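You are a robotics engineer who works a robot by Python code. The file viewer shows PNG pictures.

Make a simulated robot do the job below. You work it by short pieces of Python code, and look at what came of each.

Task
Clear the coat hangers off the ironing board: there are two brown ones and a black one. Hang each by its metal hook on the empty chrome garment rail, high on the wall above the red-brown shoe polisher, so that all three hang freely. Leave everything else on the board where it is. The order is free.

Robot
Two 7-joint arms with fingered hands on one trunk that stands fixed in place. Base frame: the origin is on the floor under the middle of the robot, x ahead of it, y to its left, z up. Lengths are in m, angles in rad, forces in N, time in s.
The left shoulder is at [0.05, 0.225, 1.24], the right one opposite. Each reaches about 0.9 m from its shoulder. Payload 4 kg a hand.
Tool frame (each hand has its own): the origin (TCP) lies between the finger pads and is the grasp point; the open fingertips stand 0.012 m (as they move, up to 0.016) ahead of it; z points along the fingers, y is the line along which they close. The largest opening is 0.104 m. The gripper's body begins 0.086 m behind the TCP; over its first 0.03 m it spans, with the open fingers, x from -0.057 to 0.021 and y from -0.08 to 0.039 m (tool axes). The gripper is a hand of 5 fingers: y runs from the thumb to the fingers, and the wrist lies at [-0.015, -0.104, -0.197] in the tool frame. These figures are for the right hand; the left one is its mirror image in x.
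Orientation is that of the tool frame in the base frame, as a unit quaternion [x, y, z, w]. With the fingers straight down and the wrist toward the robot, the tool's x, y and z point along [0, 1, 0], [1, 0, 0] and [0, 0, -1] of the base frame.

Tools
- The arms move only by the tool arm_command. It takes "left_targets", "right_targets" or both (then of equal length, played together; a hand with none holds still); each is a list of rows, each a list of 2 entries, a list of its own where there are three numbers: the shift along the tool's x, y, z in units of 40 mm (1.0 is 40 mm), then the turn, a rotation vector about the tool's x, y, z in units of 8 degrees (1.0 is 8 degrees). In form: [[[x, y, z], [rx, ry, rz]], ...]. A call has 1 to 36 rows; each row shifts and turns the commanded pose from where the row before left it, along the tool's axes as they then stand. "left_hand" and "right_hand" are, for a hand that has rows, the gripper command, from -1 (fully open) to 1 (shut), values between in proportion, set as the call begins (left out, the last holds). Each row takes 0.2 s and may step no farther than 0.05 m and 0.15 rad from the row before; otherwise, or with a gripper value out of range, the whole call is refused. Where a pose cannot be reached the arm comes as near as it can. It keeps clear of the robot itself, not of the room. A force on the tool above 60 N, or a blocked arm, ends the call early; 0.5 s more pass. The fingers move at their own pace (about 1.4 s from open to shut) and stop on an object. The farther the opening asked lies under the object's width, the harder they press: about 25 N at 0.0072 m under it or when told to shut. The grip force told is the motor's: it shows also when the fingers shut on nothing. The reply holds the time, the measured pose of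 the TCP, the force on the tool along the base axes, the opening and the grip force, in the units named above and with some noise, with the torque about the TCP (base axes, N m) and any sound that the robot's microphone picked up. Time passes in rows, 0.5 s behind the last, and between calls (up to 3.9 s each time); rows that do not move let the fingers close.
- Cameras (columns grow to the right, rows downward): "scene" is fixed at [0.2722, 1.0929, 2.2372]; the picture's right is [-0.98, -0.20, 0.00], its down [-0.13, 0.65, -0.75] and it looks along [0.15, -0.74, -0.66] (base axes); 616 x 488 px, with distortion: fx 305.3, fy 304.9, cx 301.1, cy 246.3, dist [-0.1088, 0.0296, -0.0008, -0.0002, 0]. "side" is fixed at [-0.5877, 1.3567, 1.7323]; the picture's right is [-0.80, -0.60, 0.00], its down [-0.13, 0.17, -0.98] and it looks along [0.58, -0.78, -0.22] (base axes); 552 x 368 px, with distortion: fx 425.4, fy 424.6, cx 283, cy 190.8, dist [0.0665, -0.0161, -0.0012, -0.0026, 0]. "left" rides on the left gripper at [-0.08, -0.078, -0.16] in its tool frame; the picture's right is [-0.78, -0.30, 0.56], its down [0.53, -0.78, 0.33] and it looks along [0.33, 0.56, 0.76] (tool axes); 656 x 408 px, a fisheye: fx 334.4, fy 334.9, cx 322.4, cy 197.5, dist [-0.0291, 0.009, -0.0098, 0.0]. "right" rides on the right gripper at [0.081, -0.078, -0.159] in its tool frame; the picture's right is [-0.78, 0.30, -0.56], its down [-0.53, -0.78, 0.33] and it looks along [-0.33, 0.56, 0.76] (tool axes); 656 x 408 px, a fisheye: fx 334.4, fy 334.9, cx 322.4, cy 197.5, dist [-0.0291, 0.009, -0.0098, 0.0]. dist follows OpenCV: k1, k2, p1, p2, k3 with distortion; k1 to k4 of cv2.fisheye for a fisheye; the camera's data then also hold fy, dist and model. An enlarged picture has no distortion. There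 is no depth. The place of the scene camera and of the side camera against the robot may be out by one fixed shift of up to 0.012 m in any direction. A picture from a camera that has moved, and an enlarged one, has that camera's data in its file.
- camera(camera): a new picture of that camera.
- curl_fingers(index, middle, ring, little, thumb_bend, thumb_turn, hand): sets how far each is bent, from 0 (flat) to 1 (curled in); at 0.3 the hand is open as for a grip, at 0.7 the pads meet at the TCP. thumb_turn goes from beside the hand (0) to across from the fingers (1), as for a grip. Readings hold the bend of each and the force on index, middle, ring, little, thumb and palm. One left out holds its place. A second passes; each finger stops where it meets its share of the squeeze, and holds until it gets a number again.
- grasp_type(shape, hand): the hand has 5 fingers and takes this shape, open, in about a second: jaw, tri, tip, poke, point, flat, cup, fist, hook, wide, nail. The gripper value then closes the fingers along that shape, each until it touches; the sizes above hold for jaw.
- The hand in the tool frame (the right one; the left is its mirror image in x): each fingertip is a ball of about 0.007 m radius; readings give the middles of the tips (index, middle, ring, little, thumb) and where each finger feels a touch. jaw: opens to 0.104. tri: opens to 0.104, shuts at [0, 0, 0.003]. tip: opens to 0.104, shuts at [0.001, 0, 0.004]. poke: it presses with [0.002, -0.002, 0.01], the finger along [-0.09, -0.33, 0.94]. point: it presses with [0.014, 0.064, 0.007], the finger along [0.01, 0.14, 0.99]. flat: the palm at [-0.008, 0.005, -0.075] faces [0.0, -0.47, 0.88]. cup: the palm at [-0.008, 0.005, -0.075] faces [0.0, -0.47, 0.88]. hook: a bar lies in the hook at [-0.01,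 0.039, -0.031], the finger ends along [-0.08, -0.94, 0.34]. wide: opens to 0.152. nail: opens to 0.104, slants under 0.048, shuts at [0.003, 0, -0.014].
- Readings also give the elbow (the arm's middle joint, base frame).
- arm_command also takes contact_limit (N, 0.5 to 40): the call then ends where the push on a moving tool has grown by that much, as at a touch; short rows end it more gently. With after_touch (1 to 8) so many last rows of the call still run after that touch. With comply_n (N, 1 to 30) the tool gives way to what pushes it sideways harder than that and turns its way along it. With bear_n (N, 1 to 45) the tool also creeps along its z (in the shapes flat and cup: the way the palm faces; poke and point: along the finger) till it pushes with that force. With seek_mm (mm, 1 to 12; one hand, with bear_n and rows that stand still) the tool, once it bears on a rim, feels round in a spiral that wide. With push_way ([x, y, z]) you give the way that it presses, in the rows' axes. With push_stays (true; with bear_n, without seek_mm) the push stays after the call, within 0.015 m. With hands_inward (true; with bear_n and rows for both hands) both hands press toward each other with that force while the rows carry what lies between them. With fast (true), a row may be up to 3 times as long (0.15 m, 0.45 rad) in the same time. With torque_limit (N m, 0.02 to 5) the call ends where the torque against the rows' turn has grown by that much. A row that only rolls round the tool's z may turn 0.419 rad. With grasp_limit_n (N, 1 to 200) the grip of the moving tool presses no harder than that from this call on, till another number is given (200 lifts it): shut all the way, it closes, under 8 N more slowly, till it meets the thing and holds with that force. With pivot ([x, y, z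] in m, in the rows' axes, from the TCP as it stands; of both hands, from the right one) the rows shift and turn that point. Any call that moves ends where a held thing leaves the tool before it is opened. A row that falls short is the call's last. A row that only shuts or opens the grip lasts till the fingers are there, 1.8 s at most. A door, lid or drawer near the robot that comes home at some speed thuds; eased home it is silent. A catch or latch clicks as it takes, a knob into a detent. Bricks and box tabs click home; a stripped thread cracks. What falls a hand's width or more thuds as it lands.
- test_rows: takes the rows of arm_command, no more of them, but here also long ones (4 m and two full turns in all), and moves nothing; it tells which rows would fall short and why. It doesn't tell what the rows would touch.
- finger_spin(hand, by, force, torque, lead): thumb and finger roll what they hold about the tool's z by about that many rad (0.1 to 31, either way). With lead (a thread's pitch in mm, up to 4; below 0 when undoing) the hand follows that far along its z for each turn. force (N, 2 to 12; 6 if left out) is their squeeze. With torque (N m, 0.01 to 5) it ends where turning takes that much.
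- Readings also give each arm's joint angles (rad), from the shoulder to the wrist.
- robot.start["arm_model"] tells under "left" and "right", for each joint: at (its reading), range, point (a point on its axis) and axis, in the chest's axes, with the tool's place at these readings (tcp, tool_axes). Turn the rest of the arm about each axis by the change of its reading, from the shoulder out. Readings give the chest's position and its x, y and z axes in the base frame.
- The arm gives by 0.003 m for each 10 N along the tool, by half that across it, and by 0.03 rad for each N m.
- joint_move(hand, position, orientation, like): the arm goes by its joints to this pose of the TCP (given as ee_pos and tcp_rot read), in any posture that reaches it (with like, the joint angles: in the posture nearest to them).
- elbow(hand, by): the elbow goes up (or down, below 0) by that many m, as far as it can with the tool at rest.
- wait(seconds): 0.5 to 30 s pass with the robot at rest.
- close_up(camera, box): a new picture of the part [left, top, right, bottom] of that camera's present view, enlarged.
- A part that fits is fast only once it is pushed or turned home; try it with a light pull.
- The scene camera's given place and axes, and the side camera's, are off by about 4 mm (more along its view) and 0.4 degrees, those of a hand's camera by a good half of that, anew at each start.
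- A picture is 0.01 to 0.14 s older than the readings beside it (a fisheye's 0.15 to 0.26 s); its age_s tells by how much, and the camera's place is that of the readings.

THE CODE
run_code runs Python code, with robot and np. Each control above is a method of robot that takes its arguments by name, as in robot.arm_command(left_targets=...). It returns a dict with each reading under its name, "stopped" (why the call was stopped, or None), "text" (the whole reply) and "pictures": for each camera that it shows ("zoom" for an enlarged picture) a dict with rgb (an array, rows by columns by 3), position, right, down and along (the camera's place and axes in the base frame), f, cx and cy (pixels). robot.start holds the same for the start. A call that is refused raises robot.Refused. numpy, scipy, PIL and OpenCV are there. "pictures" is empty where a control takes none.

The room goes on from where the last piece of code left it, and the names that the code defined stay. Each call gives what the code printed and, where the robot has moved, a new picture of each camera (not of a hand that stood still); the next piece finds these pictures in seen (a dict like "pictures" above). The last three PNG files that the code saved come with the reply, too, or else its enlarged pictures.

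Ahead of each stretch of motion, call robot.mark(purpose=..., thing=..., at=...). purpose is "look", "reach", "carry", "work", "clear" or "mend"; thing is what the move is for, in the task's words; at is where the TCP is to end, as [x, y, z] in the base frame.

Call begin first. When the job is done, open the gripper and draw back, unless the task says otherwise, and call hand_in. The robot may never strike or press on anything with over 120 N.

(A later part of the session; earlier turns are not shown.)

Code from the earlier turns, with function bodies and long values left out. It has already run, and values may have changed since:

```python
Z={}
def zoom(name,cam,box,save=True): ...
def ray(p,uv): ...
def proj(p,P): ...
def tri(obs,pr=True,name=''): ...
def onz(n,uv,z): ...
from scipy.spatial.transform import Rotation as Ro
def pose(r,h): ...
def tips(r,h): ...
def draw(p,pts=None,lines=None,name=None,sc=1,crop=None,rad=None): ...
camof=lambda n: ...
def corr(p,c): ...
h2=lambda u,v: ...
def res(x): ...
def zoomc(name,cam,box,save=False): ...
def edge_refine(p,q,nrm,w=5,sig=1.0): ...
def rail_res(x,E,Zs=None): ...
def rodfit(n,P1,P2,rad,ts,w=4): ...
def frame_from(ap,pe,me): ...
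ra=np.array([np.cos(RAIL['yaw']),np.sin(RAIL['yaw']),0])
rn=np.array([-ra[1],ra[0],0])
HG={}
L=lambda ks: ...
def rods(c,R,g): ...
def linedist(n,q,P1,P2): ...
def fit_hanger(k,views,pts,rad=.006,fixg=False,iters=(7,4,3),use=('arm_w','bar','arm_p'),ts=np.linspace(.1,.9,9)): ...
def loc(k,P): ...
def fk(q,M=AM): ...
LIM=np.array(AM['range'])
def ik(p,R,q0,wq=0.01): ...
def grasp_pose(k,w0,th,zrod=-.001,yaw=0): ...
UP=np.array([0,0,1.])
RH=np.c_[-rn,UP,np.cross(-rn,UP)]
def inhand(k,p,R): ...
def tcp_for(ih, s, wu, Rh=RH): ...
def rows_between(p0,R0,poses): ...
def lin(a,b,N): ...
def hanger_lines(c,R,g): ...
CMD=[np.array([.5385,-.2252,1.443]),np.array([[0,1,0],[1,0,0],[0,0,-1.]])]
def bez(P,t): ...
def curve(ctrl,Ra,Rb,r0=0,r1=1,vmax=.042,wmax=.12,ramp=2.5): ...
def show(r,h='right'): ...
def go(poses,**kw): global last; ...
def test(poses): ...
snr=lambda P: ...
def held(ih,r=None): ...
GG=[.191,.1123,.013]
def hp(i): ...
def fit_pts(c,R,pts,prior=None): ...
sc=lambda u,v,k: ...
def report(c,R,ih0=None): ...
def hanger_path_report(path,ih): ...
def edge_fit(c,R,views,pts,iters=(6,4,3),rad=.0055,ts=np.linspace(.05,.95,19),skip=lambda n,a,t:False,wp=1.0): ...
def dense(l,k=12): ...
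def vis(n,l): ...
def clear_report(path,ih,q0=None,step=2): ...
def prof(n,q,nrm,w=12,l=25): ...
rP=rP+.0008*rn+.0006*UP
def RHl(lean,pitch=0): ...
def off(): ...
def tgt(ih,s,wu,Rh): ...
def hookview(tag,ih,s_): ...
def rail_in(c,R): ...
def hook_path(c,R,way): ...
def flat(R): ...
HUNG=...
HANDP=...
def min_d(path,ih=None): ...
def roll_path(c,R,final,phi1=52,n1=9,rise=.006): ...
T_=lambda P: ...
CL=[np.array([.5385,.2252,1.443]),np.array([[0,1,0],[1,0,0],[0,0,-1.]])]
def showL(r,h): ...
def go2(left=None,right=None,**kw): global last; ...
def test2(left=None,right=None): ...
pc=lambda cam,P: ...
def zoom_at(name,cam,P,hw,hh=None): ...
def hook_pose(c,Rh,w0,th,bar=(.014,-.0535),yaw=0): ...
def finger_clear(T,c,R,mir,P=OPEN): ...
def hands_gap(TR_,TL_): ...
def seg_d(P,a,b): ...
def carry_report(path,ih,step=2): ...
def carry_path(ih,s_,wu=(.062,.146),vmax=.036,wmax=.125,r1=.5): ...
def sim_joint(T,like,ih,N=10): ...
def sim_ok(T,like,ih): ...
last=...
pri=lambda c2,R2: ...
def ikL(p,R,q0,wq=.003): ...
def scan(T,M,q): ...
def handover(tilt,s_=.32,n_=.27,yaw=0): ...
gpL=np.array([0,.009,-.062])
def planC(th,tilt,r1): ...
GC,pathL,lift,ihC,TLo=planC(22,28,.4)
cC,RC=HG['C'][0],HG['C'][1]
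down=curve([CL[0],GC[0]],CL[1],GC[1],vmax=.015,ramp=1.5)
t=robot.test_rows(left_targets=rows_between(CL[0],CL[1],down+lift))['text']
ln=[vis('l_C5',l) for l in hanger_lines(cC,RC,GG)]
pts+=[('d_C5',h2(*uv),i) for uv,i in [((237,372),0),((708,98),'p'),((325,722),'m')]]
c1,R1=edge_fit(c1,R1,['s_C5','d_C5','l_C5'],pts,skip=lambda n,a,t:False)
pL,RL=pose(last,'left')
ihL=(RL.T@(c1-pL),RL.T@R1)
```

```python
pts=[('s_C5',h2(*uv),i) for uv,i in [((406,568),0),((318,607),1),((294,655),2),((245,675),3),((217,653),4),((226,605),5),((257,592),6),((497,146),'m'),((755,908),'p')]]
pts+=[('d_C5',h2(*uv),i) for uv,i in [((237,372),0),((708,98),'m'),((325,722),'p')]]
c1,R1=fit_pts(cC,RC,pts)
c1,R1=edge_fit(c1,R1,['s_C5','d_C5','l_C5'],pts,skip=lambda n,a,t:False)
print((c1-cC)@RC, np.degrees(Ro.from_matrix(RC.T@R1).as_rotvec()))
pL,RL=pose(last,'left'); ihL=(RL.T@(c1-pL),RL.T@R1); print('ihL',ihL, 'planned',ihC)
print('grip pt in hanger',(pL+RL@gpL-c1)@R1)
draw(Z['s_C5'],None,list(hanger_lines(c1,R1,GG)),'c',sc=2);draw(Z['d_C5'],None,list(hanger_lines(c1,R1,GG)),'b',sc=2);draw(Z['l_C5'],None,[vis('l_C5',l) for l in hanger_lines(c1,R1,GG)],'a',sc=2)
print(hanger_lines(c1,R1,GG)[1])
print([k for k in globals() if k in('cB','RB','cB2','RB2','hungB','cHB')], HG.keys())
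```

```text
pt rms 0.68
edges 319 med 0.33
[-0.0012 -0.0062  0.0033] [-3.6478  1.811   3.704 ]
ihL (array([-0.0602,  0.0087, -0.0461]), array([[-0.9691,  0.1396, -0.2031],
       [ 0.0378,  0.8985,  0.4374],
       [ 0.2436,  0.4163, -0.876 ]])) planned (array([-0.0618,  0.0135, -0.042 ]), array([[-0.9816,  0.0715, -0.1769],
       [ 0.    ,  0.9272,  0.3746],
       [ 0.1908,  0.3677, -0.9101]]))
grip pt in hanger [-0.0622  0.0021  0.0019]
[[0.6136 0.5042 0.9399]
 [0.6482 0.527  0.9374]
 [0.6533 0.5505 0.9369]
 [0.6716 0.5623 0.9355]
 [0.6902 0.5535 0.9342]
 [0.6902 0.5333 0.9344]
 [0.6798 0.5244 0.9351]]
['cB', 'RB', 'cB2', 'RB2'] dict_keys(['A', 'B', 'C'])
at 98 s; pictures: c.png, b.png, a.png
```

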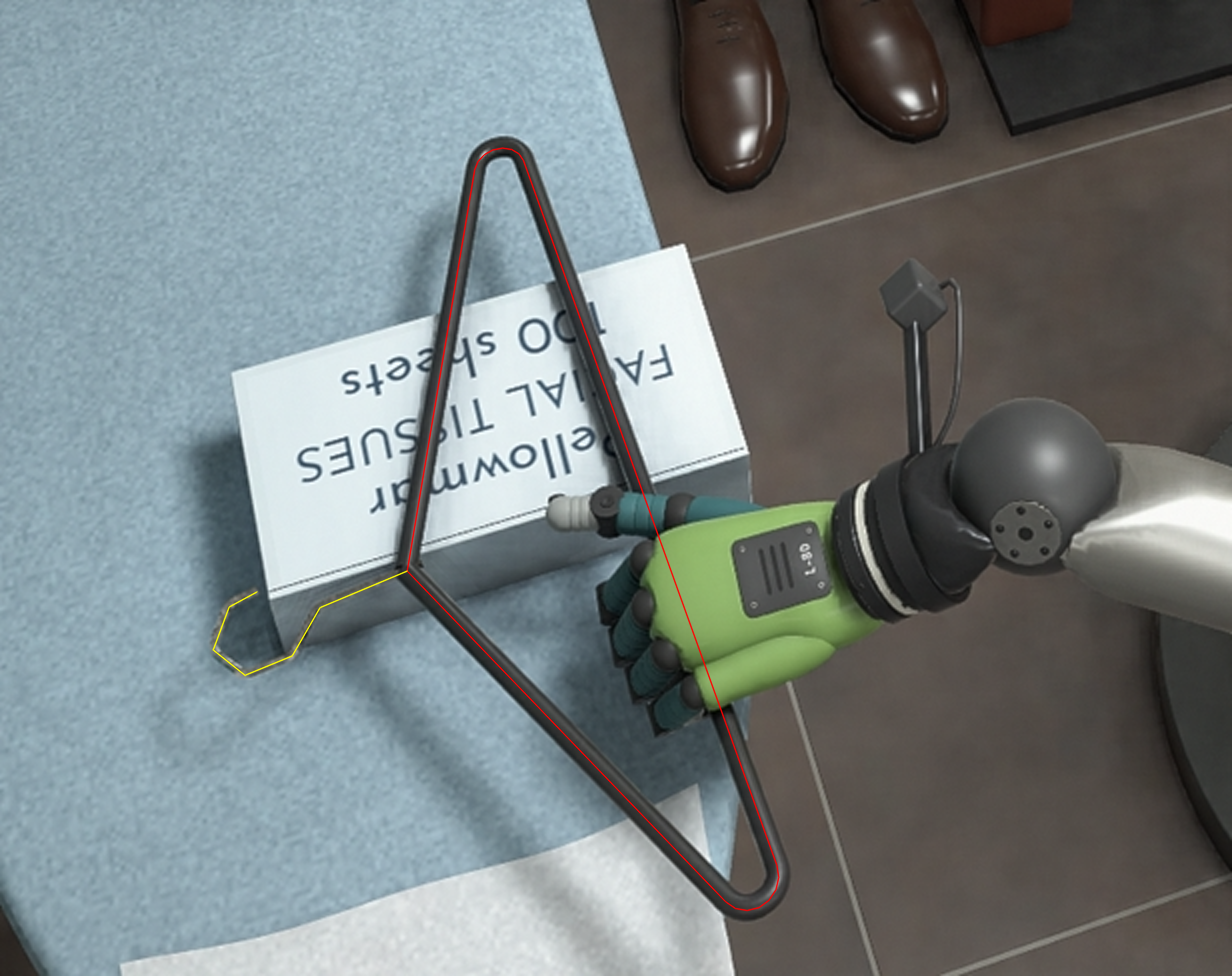

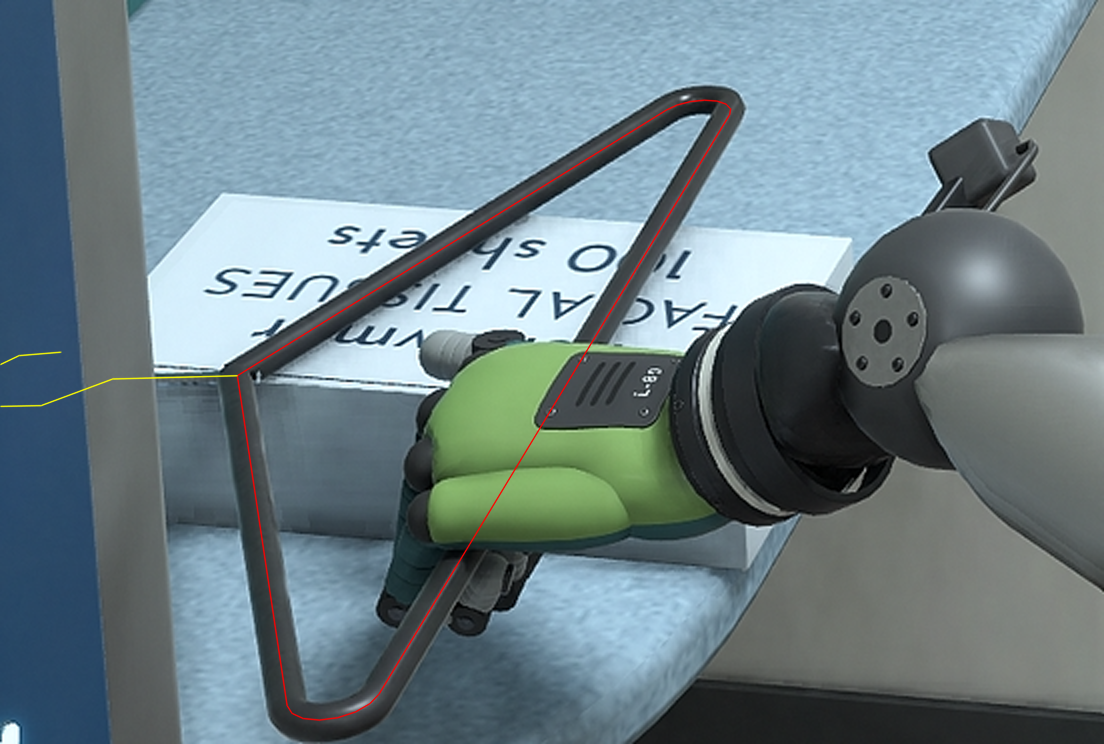

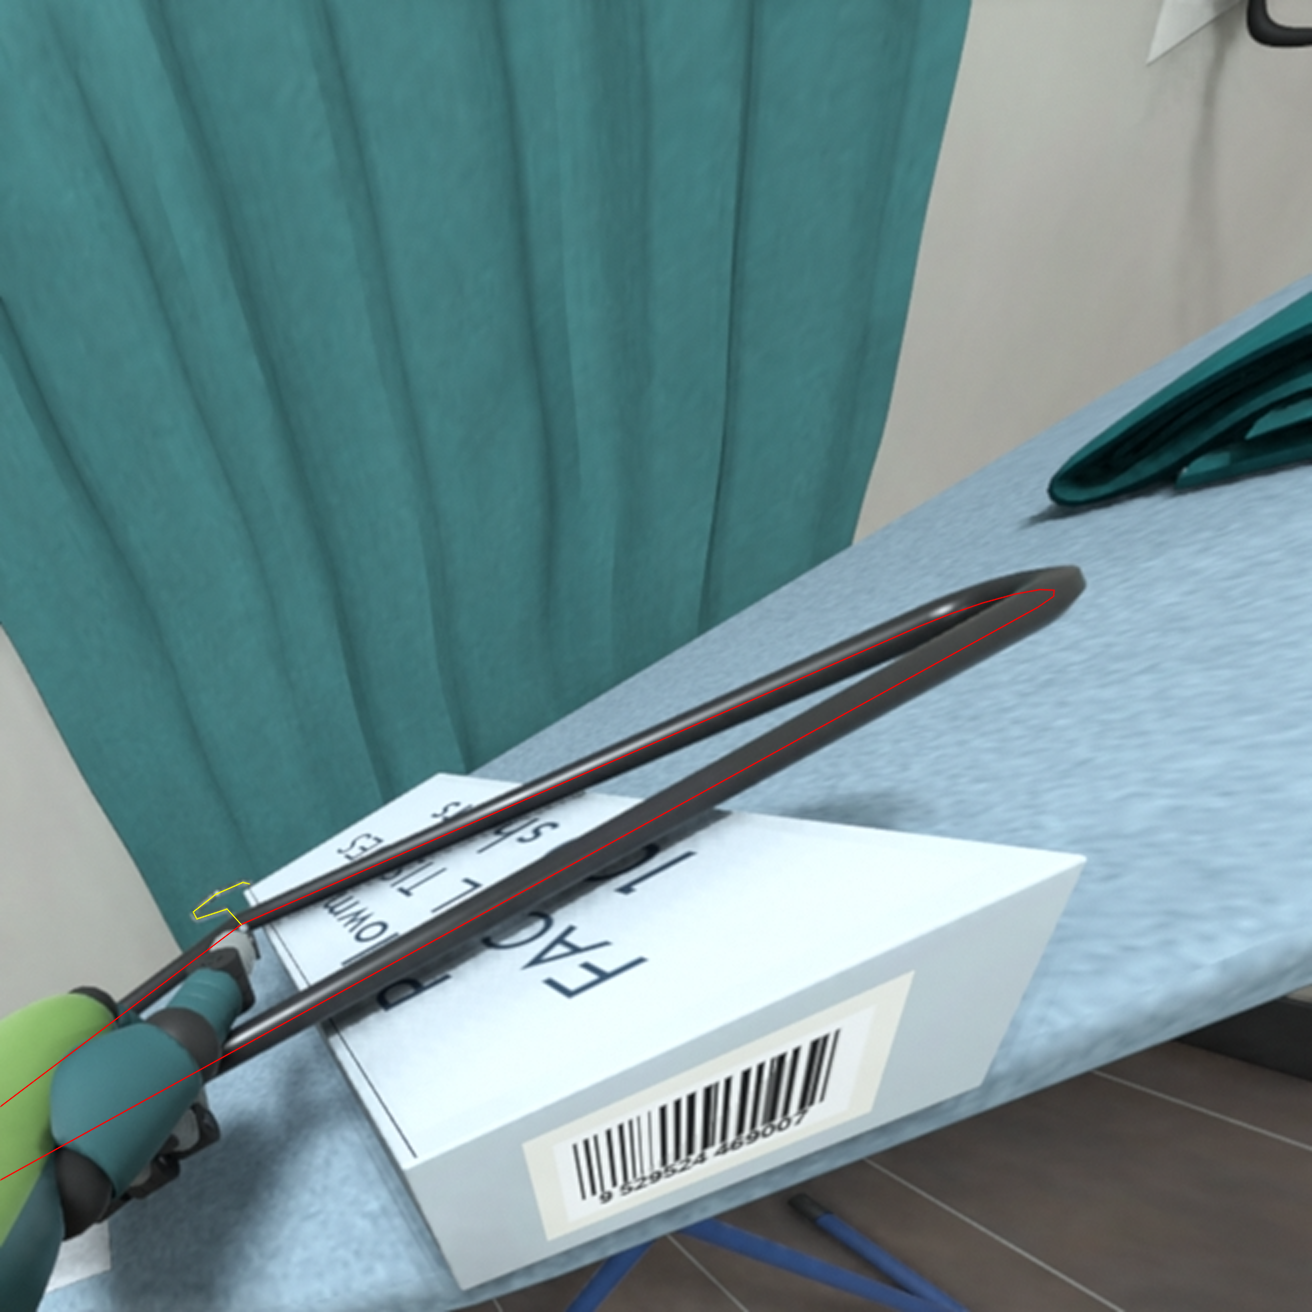

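```python
# add B to the hung list
yawB=np.arctan2(.04,.2); wB=-(np.cos(yawB)*rn-np.sin(yawB)*ra)
RBh=np.c_[wB,UP,np.cross(wB,UP)]; cBh=rP-.075*ra-.1868*UP
print('RH',RH.T@np.c_[ra,rn,UP])
if len(HUNG)==1:
    b,h=hanger_lines(cBh,RBh,GG); HUNG.append(np.r_[dense(b),dense(h)])
print(LIM)
def droop(ih,deg):
    Rd=ih[1]@Ro.from_rotvec([-np.radians(deg),0,0]).as_matrix(); return ih[0],Rd
for d in (0,12,25):
    ih_=droop(ihL,d); print('droop',d)
    for p,R in lift[::2]:
        b,h=hanger_lines(p+R@ih_[0],R@ih_[1],GG); P=np.r_[b,h]; k=P[:,2].argmin()
        print('  bar',snr(p+R@ih_[0])[0].round(3),'hook',snr(h[4])[0].round(3),'lowest',snr(P[k])[0].round(3), 'tilt',np.degrees(np.arcsin(-(R@ih_[1])[2,1])).round(0))
print('box snr',snr(np.array([cC,cC+.115*RC[:,0],cC+.17*RC[:,1]])))
cHo,RHo=handover(28,.335,.275)
GR=hook_pose(cHo,RHo,.072,70,(.0125,-.0565),11)
print('GR',GR[0],snr(GR[0]),(GR[1].T@np.c_[ra,rn,UP]).round(2)); print('now',snr(CMD[0]),(CMD[1].T@np.c_[ra,rn,UP]).round(2), np.degrees(Ro.from_matrix(GR[1]@CMD[1].T).as_rotvec()@np.c_[ra,rn,UP]))
```

```text
RH [[-0. -1.  0.]
 [ 0.  0.  1.]
 [-1. -0.  0.]]
[[-1.1519  2.9671]
 [-0.4014  2.5656]
 [-2.5656  2.5656]
 [ 0.0349  2.5133]
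 [-2.8623  2.8623]
 [-2.0071  2.0071]
 [-3.002   3.002 ]]
droop 0
  bar [0.465 0.79  0.953] hook [0.668 0.802 0.939] lowest [0.668 0.802 0.939] tilt 4.0
  bar [0.459 0.783 1.007] hook [0.661 0.795 0.982] lowest [0.661 0.795 0.982] tilt 7.0
  bar [0.443 0.76  1.049] hook [0.637 0.772 0.988] lowest [0.637 0.772 0.988] tilt 17.0
  bar [0.423 0.723 1.077] hook [0.602 0.734 0.982] lowest [0.602 0.734 0.982] tilt 28.0
  bar [0.398 0.661 1.096] hook [0.571 0.673 0.989] lowest [0.571 0.673 0.989] tilt 32.0
  bar [0.377 0.592 1.104] hook [0.549 0.603 0.996] lowest [0.549 0.603 0.996] tilt 32.0
  bar [0.36  0.52  1.105] hook [0.532 0.532 0.997] lowest [0.532 0.532 0.997] tilt 32.0
  bar [0.346 0.448 1.101] hook [0.519 0.46  0.994] lowest [0.519 0.46  0.994] tilt 32.0
  bar [0.337 0.376 1.093] hook [0.51  0.388 0.985] lowest [0.51  0.388 0.985] tilt 32.0
  bar [0.331 0.305 1.077] hook [0.504 0.316 0.97 ] lowest [0.504 0.316 0.97 ] tilt 32.0
  bar [0.331 0.277 1.066] hook [0.503 0.289 0.959] lowest [0.503 0.289 0.959] tilt 32.0
droop 12
  bar [0.465 0.79  0.953] hook [0.66  0.803 0.897] lowest [0.66  0.803 0.897] tilt 16.0
  bar [0.459 0.783 1.007] hook [0.651 0.796 0.941] lowest [0.651 0.796 0.941] tilt 19.0
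  bar [0.443 0.76  1.049] hook [0.62  0.773 0.949] lowest [0.62  0.773 0.949] tilt 29.0
  bar [0.423 0.723 1.077] hook [0.578 0.735 0.946] lowest [0.578 0.735 0.946] tilt 40.0
  bar [0.398 0.661 1.096] hook [0.545 0.674 0.955] lowest [0.545 0.674 0.955] tilt 44.0
  bar [0.377 0.592 1.104] hook [0.523 0.604 0.963] lowest [0.523 0.604 0.963] tilt 44.0
  bar [0.36  0.52  1.105] hook [0.506 0.533 0.964] lowest [0.506 0.533 0.964] tilt 44.0
  bar [0.346 0.448 1.101] hook [0.493 0.461 0.96 ] lowest [0.493 0.461 0.96 ] tilt 44.0
  bar [0.337 0.376 1.093] hook [0.483 0.389 0.952] lowest [0.483 0.389 0.952] tilt 44.0
  bar [0.331 0.305 1.077] hook [0.478 0.318 0.936] lowest [0.478 0.318 0.936] tilt 44.0
  bar [0.331 0.277 1.066] hook [0.477 0.29  0.925] lowest [0.477 0.29  0.925] tilt 44.0
droop 25
  bar [0.465 0.79  0.953] hook [0.643 0.804 0.854] lowest [0.643 0.804 0.854] tilt 29.0
  bar [0.459 0.783 1.007] hook [0.631 0.797 0.899] lowest [0.631 0.797 0.899] tilt 32.0
  bar [0.443 0.76  1.049] hook [0.593 0.774 0.912] lowest [0.593 0.774 0.912] tilt 42.0
  bar [0.423 0.723 1.077] hook [0.545 0.736 0.915] lowest [0.545 0.736 0.915] tilt 53.0
  bar [0.398 0.661 1.096] hook [0.509 0.675 0.926] lowest [0.509 0.675 0.926] tilt 57.0
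  bar [0.377 0.592 1.104] hook [0.488 0.605 0.933] lowest [0.488 0.605 0.933] tilt 57.0
  bar [0.36  0.52  1.105] hook [0.471 0.534 0.934] lowest [0.471 0.534 0.934] tilt 57.0
  bar [0.346 0.448 1.101] hook [0.457 0.462 0.931] lowest [0.457 0.462 0.931] tilt 57.0
  bar [0.337 0.376 1.093] hook [0.448 0.389 0.922] lowest [0.448 0.389 0.922] tilt 57.0
  bar [0.331 0.305 1.077] hook [0.442 0.318 0.907] lowest [0.442 0.318 0.907] tilt 57.0
  bar [0.331 0.277 1.066] hook [0.442 0.291 0.896] lowest [0.442 0.291 0.896] tilt 57.0
box snr [[0.4708 0.7882 0.9437]
 [0.4708 0.6732 0.9437]
 [0.6408 0.7881 0.9437]]
GR [ 0.7093 -0.1093  0.9825] [[0.3628 0.2138 0.9825]] [[-0.13  0.98  0.14]
 [ 0.74 -0.    0.67]
 [ 0.66  0.19 -0.73]]
now [[-0.11   -0.0314  1.4139]] [[ 0.01  0.96 -0.28]
 [-0.98  0.06  0.17]
 [ 0.18  0.27  0.95]] [  5.8583 128.1668  -4.6155]
at 98 s; pictures: none, as the robot has not moved
```

```python
qR=np.array([0.754,0.771,0.073,1.194,0.728,1.592,0.873])
rng=np.random.default_rng(0)
for tilt in (20,28,36,44):
    cHo,RHo=handover(tilt,.335,.275)
    GR=hook_pose(cHo,RHo,.072,70,(.0125,-.0565),11)
    sol=[]
    for k in range(40):
        q,e=ik(*GR,rng.uniform(LIM[:,0],LIM[:,1]),.001)
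        if e<.01:
            J=fk(q)[2]; sol.append((np.sign(q[5]),q,J[3]))
    print('tilt',tilt,len(sol))
    for sg in(1,-1):
        ss=sorted([s for s in sol if s[0]==sg],key=lambda s:s[2][2])
        for s in ss[::max(1,len(ss)//4)]: print('  ',s[1].round(2),'elb',snr(s[2])[0].round(2))
```

```text
tilt 20 25
   [ 0.48  0.07  0.    1.34 -1.87  0.73  2.13] elb [-0.12  0.32  0.94]
   [ 0.62 -0.35  0.62  1.34 -2.28  1.14  1.85] elb [-0.04  0.43  0.98]
   [ 0.63  0.5  -0.66  1.34 -1.28  0.25  2.14] elb [-0.17  0.2   1.  ]
   [ 0.83  0.64 -1.06  1.34  0.19  0.11  0.94] elb [-0.17  0.15  1.05]
   [ 0.97  0.69 -1.31  1.34  1.06  0.18  0.21] elb [-0.16  0.14  1.09]
   [ 1.65  0.48 -2.52  1.34  1.94  0.81  0.13] elb [-0.07  0.15  1.25]
   [ 0.48  0.02  0.06  1.34  1.22 -0.78 -1.03] elb [-0.12  0.34  0.94]
   [ 0.54 -0.22  0.4   1.34  1.   -1.02 -1.18] elb [-0.07  0.4   0.96]
   [ 0.85  0.65 -1.09  1.34 -2.81 -0.11 -2.32] elb [-0.17  0.15  1.06]
   [ 0.95  0.68 -1.27  1.34 -2.17 -0.17 -2.86] elb [-0.16  0.14  1.08]
   [ 1.64 -0.35  2.52  1.34 -0.31 -1.45 -2.31] elb [0.07 0.37 1.25]
tilt 28 29
   [ 0.53  0.02  0.06  1.43 -2.18  0.91  2.4 ] elb [-0.11  0.33  0.95]
   [ 0.65 -0.35  0.56  1.43 -2.48  1.22  2.07] elb [-0.03  0.43  0.99]
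   [ 1.01  0.72 -1.24  1.43 -2.02  0.07 -2.95] elb [-0.17  0.13  1.1 ]
   [ 1.02  0.72 -1.25  1.43 -2.05  0.06 -2.91] elb [-0.17  0.13  1.1 ]
   [ 1.61  0.65 -2.2   1.43  1.88  0.42 -0.01] elb [-0.11  0.12  1.24]
   [ 0.53  0.05  0.03  1.43  0.98 -0.89 -0.73] elb [-0.11  0.32  0.95]
   [ 0.64 -0.34  0.55  1.43  0.67 -1.21 -1.06] elb [-0.03  0.42  0.98]
   [ 1.07  0.73 -1.33  1.43  0.51 -0.03  0.86] elb [-0.17  0.12  1.11]
   [ 1.09  0.74 -1.37  1.43 -0.12 -0.03  1.51] elb [-0.16  0.12  1.12]
tilt 36 28
   [ 0.7  -0.35  0.53  1.48 -2.66  1.33  2.23] elb [-0.02  0.42  1.  ]
   [ 1.04  0.73 -1.16  1.48 -1.98  0.32 -2.95] elb [-0.17  0.12  1.11]
   [ 1.38  0.77 -1.68  1.48 -2.49  0.1  -2.15] elb [-0.15  0.11  1.19]
   [ 1.5   0.75 -1.86  1.48  2.81  0.08 -1.07] elb [-0.14  0.11  1.21]
   [ 0.59  0.14 -0.08  1.48  0.86 -0.99 -0.46] elb [-0.11  0.29  0.96]
   [ 0.7  -0.35  0.53  1.48  0.48 -1.33 -0.91] elb [-0.02  0.42  1.  ]
   [ 0.78  0.57 -0.69  1.48  1.11 -0.58 -0.08] elb [-0.16  0.17  1.04]
   [ 1.39  0.76 -1.7   1.48  0.57 -0.09  1.08] elb [-0.15  0.11  1.19]
tilt 44 24
   [ 0.71  0.3  -0.29  1.5  -2.26  1.05  2.95] elb [-0.11  0.23  1.  ]
   [ 1.08  0.71 -1.08  1.5  -1.95  0.57 -2.95] elb [-0.16  0.12  1.12]
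   [ 1.09  0.71 -1.1   1.5  -1.95  0.57 -2.95] elb [-0.16  0.12  1.12]
   [ 1.44  0.77 -1.63  1.5  -1.85  0.3  -2.73] elb [-0.15  0.1   1.2 ]
   [ 1.78  0.68 -2.18  1.5  -2.81  0.04 -1.47] elb [-0.13  0.12  1.29]
   [ 0.69 -0.1   0.19  1.5   0.56 -1.34 -0.54] elb [-0.05  0.35  0.98]
   [ 0.78 -0.35  0.51  1.5   0.32 -1.46 -0.79] elb [-0.    0.41  1.02]
   [ 0.93  0.62 -0.82  1.5   1.12 -0.71  0.09] elb [-0.15  0.15  1.08]
   [ 1.61  0.74 -1.89  1.5   1.26 -0.17  0.58] elb [-0.14  0.11  1.24]
   [ 1.8   0.67 -2.2   1.5  -0.01 -0.04  2.03] elb [-0.12  0.12  1.29]
at 98 s; pictures: none, as the robot has not moved
```

```python
def liftplan(tilt,r0,r1,up=.25,endup=.07,s_=.335,n_=.275):
    cHo,RHo=handover(28,s_,n_); _,Rt=handover(tilt,s_,n_)
    RLo=Rt@ihL[1].T; TL=(cHo-RLo@ihL[0],RLo)
    a=CL[0]+CL[1]@gpL; e=TL[0]+TL[1]@gpL+endup*UP
    return [(p-R_@gpL,R_) for p,R_ in curve([a,a+.6*up*UP,a+up*UP,a+up*UP-.12*ra-.12*rn,e+.05*UP+.13*rn,e],CL[1],TL[1],r0,r1,vmax=.036,ramp=3)]
def liftrep(L,ds=(0,12,25,45)):
    for p,R in L[::2]+[L[-1]]:
        print('  bar',snr(p+R@ihL[0])[0].round(3),'tilt',np.degrees(np.arcsin(-(R@ihL[1])[2,1])).round(0),*[snr(hanger_lines(p+R@ihL[0],R@droop(ihL,d)[1],GG)[1][4])[0].round(3) for d in ds])
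for tilt,r0,r1 in [(18,.1,.7),(22,.1,.6),(26,.08,.5),(30,.05,.45)]:
    L=liftplan(tilt,r0,r1); print(tilt,r0,r1); test2(left=L)
liftrep(liftplan(22,.1,.6))
```

```text
18 0.1 0.7
23 ['every row is in reach']
22 0.1 0.6
23 ['every row is in reach']
26 0.08 0.5
24 ['every row is in reach']
30 0.05 0.45
24 ['every row is in reach']
  bar [0.465 0.791 0.951] tilt 4.0 [0.668 0.802 0.938] [0.66  0.803 0.896] [0.643 0.804 0.853] [0.598 0.803 0.798]
  bar [0.465 0.79  0.999] tilt 4.0 [0.667 0.802 0.986] [0.66  0.803 0.944] [0.642 0.803 0.901] [0.598 0.803 0.846]
  bar [0.458 0.782 1.07 ] tilt 6.0 [0.66  0.793 1.05 ] [0.652 0.794 1.008] [0.633 0.794 0.966] [0.587 0.794 0.913]
  bar [0.439 0.755 1.126] tilt 12.0 [0.638 0.762 1.085] [0.625 0.762 1.045] [0.602 0.762 1.005] [0.55  0.762 0.956]
  bar [0.412 0.704 1.158] tilt 18.0 [0.605 0.707 1.094] [0.588 0.707 1.055] [0.561 0.707 1.018] [0.504 0.707 0.976]
  bar [0.387 0.64  1.168] tilt 22.0 [0.576 0.64  1.093] [0.556 0.64  1.055] [0.527 0.64  1.02 ] [0.467 0.64  0.981]
  bar [0.367 0.571 1.167] tilt 22.0 [0.556 0.571 1.09 ] [0.536 0.571 1.053] [0.506 0.571 1.018] [0.446 0.571 0.979]
  bar [0.352 0.501 1.158] tilt 22.0 [0.541 0.501 1.082] [0.521 0.501 1.044] [0.491 0.501 1.009] [0.432 0.501 0.971]
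  bar [0.343 0.431 1.145] tilt 22.0 [0.531 0.431 1.069] [0.511 0.431 1.032] [0.481 0.431 0.996] [0.422 0.431 0.958]
  bar [0.337 0.361 1.129] tilt 22.0 [0.526 0.361 1.053] [0.506 0.361 1.015] [0.476 0.361 0.98 ] [0.417 0.361 0.942]
  bar [0.335 0.298 1.11 ] tilt 22.0 [0.524 0.298 1.034] [0.504 0.298 0.996] [0.474 0.298 0.961] [0.415 0.298 0.923]
  bar [0.335 0.275 1.102] tilt 22.0 [0.524 0.275 1.026] [0.504 0.275 0.988] [0.474 0.275 0.953] [0.415 0.275 0.915]
  bar [0.335 0.275 1.102] tilt 22.0 [0.524 0.275 1.026] [0.504 0.275 0.988] [0.474 0.275 0.953] [0.415 0.275 0.915]
at 98 s; pictures: scene, side
```

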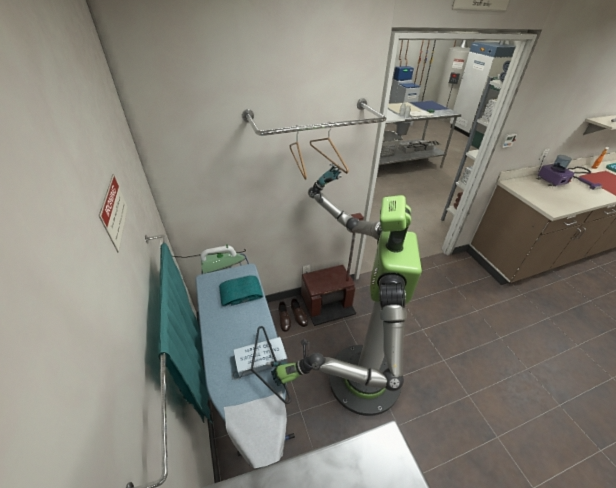

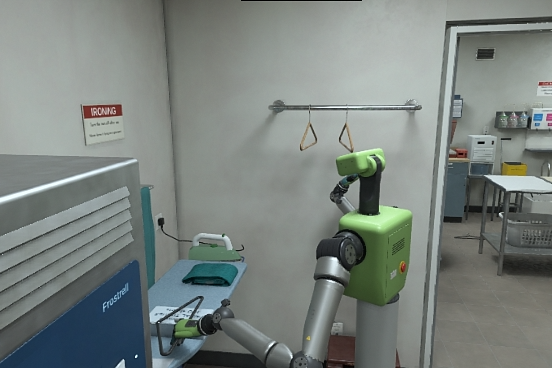

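```python
L=liftplan(22,.1,.6)
test2(left=L+[(L[-1][0]-.035*UP,L[-1][1]),(L[-1][0]-.07*UP,L[-1][1])])
cHo,RHo=handover(30,.335,.275)
GR=hook_pose(cHo,RHo,.072,70,(.0125,-.0565),11)
w_,u_,n_=RHo.T
W=(GR[0]+.07*n_-.06*u_+.02*w_,GR[1])
q1,e=ik(*W,np.array([.55,.1,0,1.5,.9,-.95,-.65]),.004); print(q1.round(2),e)
for t in np.linspace(0,1,11):
    p,R,J,_=fk(qR+(q1-qR)*t); P=p+HANDP@R.T; Q=snr(P)
    d=W[0]-CMD[0]; tt=np.clip((p-CMD[0])@d/(d@d),0,1)
    print(round(t,1),snr(p)[0].round(3),'off line',np.linalg.norm(p-CMD[0]-tt*d).round(3),'wrist',snr(J[5])[0].round(2),'elb',snr(J[3])[0].round(2),'hung',min_d([(p,R)])[0],'min n',Q[:,1].min().round(2),'max s',Q[:,0].max().round(2),'min z',Q[:,2].min().round(2))
```

```text
25 ['every row is in reach']
[ 0.65  0.12  0.03  1.57  0.89 -1.08 -0.47] 6.3941938665579585e-06
0.0 [-0.108 -0.031  1.413] off line 0.0 wrist [-0.04 -0.1   1.21] elb [-0.23  0.13  1.07] hung 0.084 min n -0.1 max s -0.04 min z 1.21
0.1 [-0.052 -0.064  1.421] off line 0.061 wrist [-0.01 -0.08  1.2 ] elb [-0.21  0.14  1.06] hung 0.063 min n -0.12 max s -0.01 min z 1.2
0.2 [ 0.013 -0.092  1.412] off line 0.117 wrist [ 0.01 -0.06  1.19] elb [-0.2   0.15  1.05] hung 0.08 min n -0.13 max s 0.04 min z 1.19
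0.3 [ 0.082 -0.107  1.389] off line 0.163 wrist [ 0.03 -0.04  1.18] elb [-0.18  0.16  1.03] hung 0.085 min n -0.15 max s 0.11 min z 1.18
0.4 [ 0.152 -0.107  1.353] off line 0.193 wrist [ 0.06 -0.02  1.17] elb [-0.17  0.18  1.02] hung 0.117 min n -0.15 max s 0.17 min z 1.17
0.5 [ 0.217 -0.089  1.308] off line 0.205 wrist [0.07 0.01 1.17] elb [-0.15  0.19  1.01] hung 0.171 min n -0.13 max s 0.23 min z 1.17
0.6 [ 0.273 -0.053  1.258] off line 0.197 wrist [0.09 0.04 1.16] elb [-0.14  0.21  1.  ] hung 0.226 min n -0.1 max s 0.28 min z 1.16
0.7 [ 0.316 -0.003  1.207] off line 0.17 wrist [0.11 0.06 1.16] elb [-0.13  0.23  0.99] hung 0.279 min n -0.06 max s 0.33 min z 1.16
0.8 [0.342 0.058 1.159] off line 0.125 wrist [0.12 0.09 1.16] elb [-0.11  0.25  0.99] hung 0.309 min n 0.0 max s 0.36 min z 1.13
0.9 [0.352 0.126 1.115] off line 0.067 wrist [0.13 0.12 1.16] elb [-0.1   0.27  0.98] hung 0.326 min n 0.06 max s 0.37 min z 1.09
1.0 [0.344 0.194 1.078] off line 0.0 wrist [0.14 0.14 1.16] elb [-0.09  0.29  0.97] hung 0.338 min n 0.13 max s 0.37 min z 1.06
at 98 s; pictures: scene, side
```

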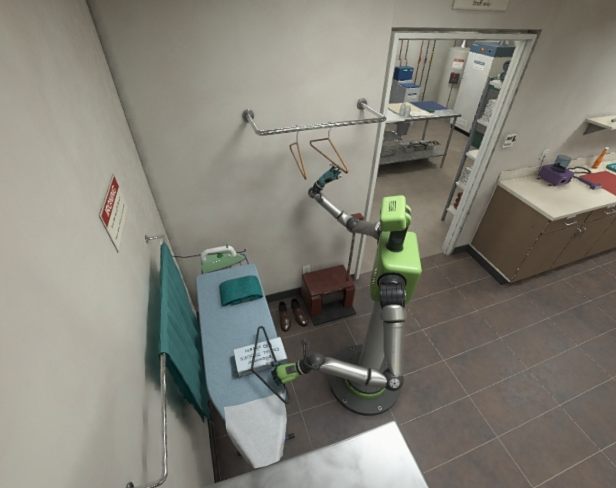

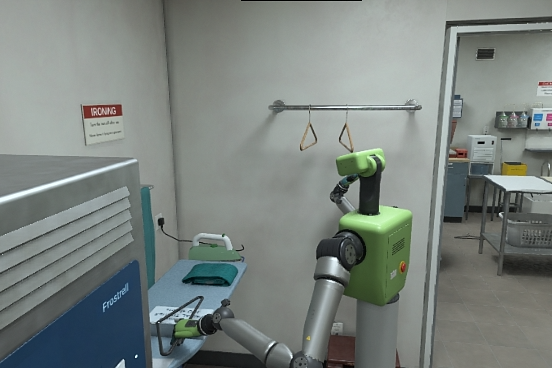

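```python
pM,RM,_,_=fk(qR+.36*(q1-qR)); pM=pM-.08*UP+.085*rn+.0*ra
Rp=curve([CMD[0],CMD[0]-.08*UP,pM],CMD[1],RM,0,1,vmax=.0145,wmax=.06,ramp=3)
print(len(Rp),len(L))
def resample(P,N,start):
    P=[tuple(start)]+list(P); out=[]
    for t in np.linspace(0,len(P)-1,N+1)[1:]:
        i=min(int(t),len(P)-2); f=t-i
        out.append((P[i][0]+(P[i+1][0]-P[i][0])*f,P[i][1]@Ro.from_rotvec(Ro.from_matrix(P[i][1].T@P[i+1][1]).as_rotvec()*f).as_matrix()))
    return out
Rp=resample(Rp,len(L),CMD)
q=qR.copy()
for p,R in Rp[::4]+[Rp[-1]]:
    q,e=ik(p,R,q); print(snr(p)[0].round(2),q.round(2),round(e,3),min_d([(p,R)]))
t=robot.test_rows(left_targets=rows_between(CL[0],CL[1],L),right_targets=rows_between(CMD[0],CMD[1],Rp))['text']
print([l for l in t.split('\n') if 'fingertips' not in l])
```

```text
29 23
[-0.11 -0.03  1.41] [0.74 0.77 0.08 1.19 0.73 1.6  0.88] 0.0 [0.087]
[-0.09 -0.03  1.37] [0.53 0.76 0.12 1.34 0.76 1.47 0.77] 0.0 [0.121]
[-0.06 -0.03  1.35] [0.35 0.73 0.16 1.51 0.82 1.25 0.62] 0.0 [0.133]
[-0.01 -0.03  1.32] [0.27 0.68 0.16 1.64 0.89 1.01 0.45] 0.0 [0.154]
[ 0.04 -0.03  1.31] [0.3  0.6  0.12 1.69 0.95 0.82 0.28] 0.0 [0.176]
[ 0.11 -0.02  1.29] [0.42 0.5  0.03 1.61 0.93 0.76 0.19] 0.0 [0.179]
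[ 0.12 -0.02  1.29] [ 0.45  0.48 -0.    1.57  0.92  0.77  0.19] 0.0 [0.183]
['every row is in reach']
at 98 s; pictures: scene, side
```

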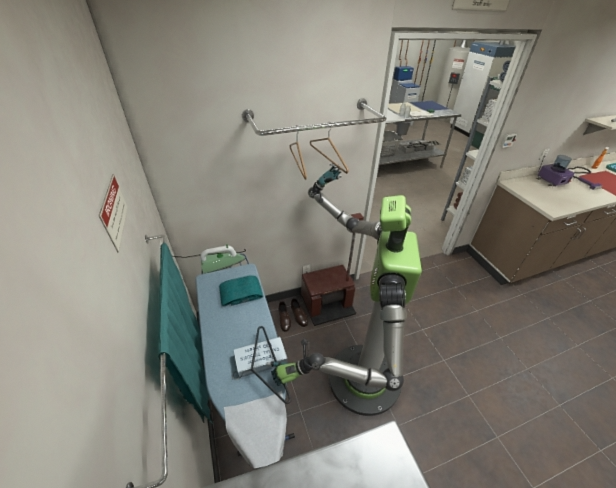

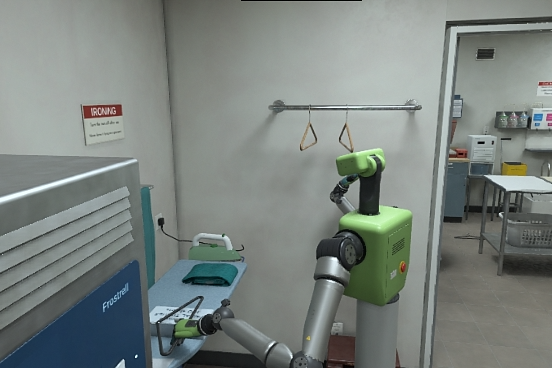

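```python
robot.mark(purpose='carry',thing='black coat hanger',at=L[-1][0].round(3).tolist())
r=go2(left=L,right=Rp)
pL,RL=pose(last,'left'); c2,R2=pL+RL@ihL[0],RL@ihL[1]
zoomc('l_C6','left',[200,0,656,280]); 
draw(Z['l_C6'],None,[vis('l_C6',l) for l in hanger_lines(c2,R2,GG)],'a',sc=2)
zoom_at('d_C6','side',c2,50); draw(Z['d_C6'],None,list(hanger_lines(c2,R2,GG)),'b',sc=2)
zoom_at('s_C6','scene',c2+.05*ra,62); draw(Z['s_C6'],None,list(hanger_lines(c2,R2,GG)),'c',sc=2)
```

```text
l ee_pos [0.6313, -0.0281, 1.0404]
l force [0.1, -0.1, -0.8]
l ft_torque [-0.01, 0.01, 0.03]
l finger_gap 0.0
l grasp_force 25.2
l bend [1.0, 1.0, 1.0, 1.0, 0.82, 0.13]
l finger forces [3.7, 0.6, 2.7, 5.0, 0.0, 2.6]
l fingertips [[-0.0074, -0.0009, -0.0647], [0.0102, -0.0025, -0.0692], [0.028, -0.0056, -0.0751], [0.044, -0.0051, -0.0714], [-0.0389, 0.0526, -0.0442]]
l joint angles [1.398, 0.22, -1.405, 1.543, -2.492, 1.604, -1.36]
l elbow [0.3908, 0.2816, 1.1841]
t 103.3 stopped None err to cmd [ 1.4173  0.9065 -2.0028] [0.3047 0.0096 0.2065]
>> left_touch: [[-0.0093, 0.0138, -0.0533], [0.0106, 0.0032, -0.0637], [0.0273, 0.0111, -0.0642], [0.044, -0.0001, -0.0717], -]
r ee_pos [0.6156, -0.4318, 1.2877]
r force [-0.4, -0.1, -0.1]
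r ft_torque [0.02, 0.02, 0.0]
r finger_gap 0.0398
r grasp_force 0.0
r bend [0.59, 0.53, 0.58, 0.67, 0.73, 0.13]
r finger forces [0.0, 0.0, 0.0, 0.1, 0.1, 0.1]
r fingertips [[0.0078, 0.0327, -0.0165], [-0.0102, 0.037, -0.0107], [-0.0277, 0.0307, -0.0159], [-0.0472, 0.0219, -0.0307], [0.0499, 0.0483, -0.0413]]
r joint angles [0.452, 0.497, -0.019, 1.56, 0.934, 0.787, 0.183]
r elbow [0.2032, -0.393, 0.9739]
t 103.3 stopped None err to cmd [-0.345   0.8361 -0.9731] [-0.276   0.0386 -0.0021]
>> left_touch: [[-0.0093, 0.0138, -0.0533], [0.0106, 0.0032, -0.0637], [0.0273, 0.0111, -0.0642], [0.044, -0.0001, -0.0717], -]
at 103 s; pictures: scene, right, left, side, a.png, b.png, c.png
```

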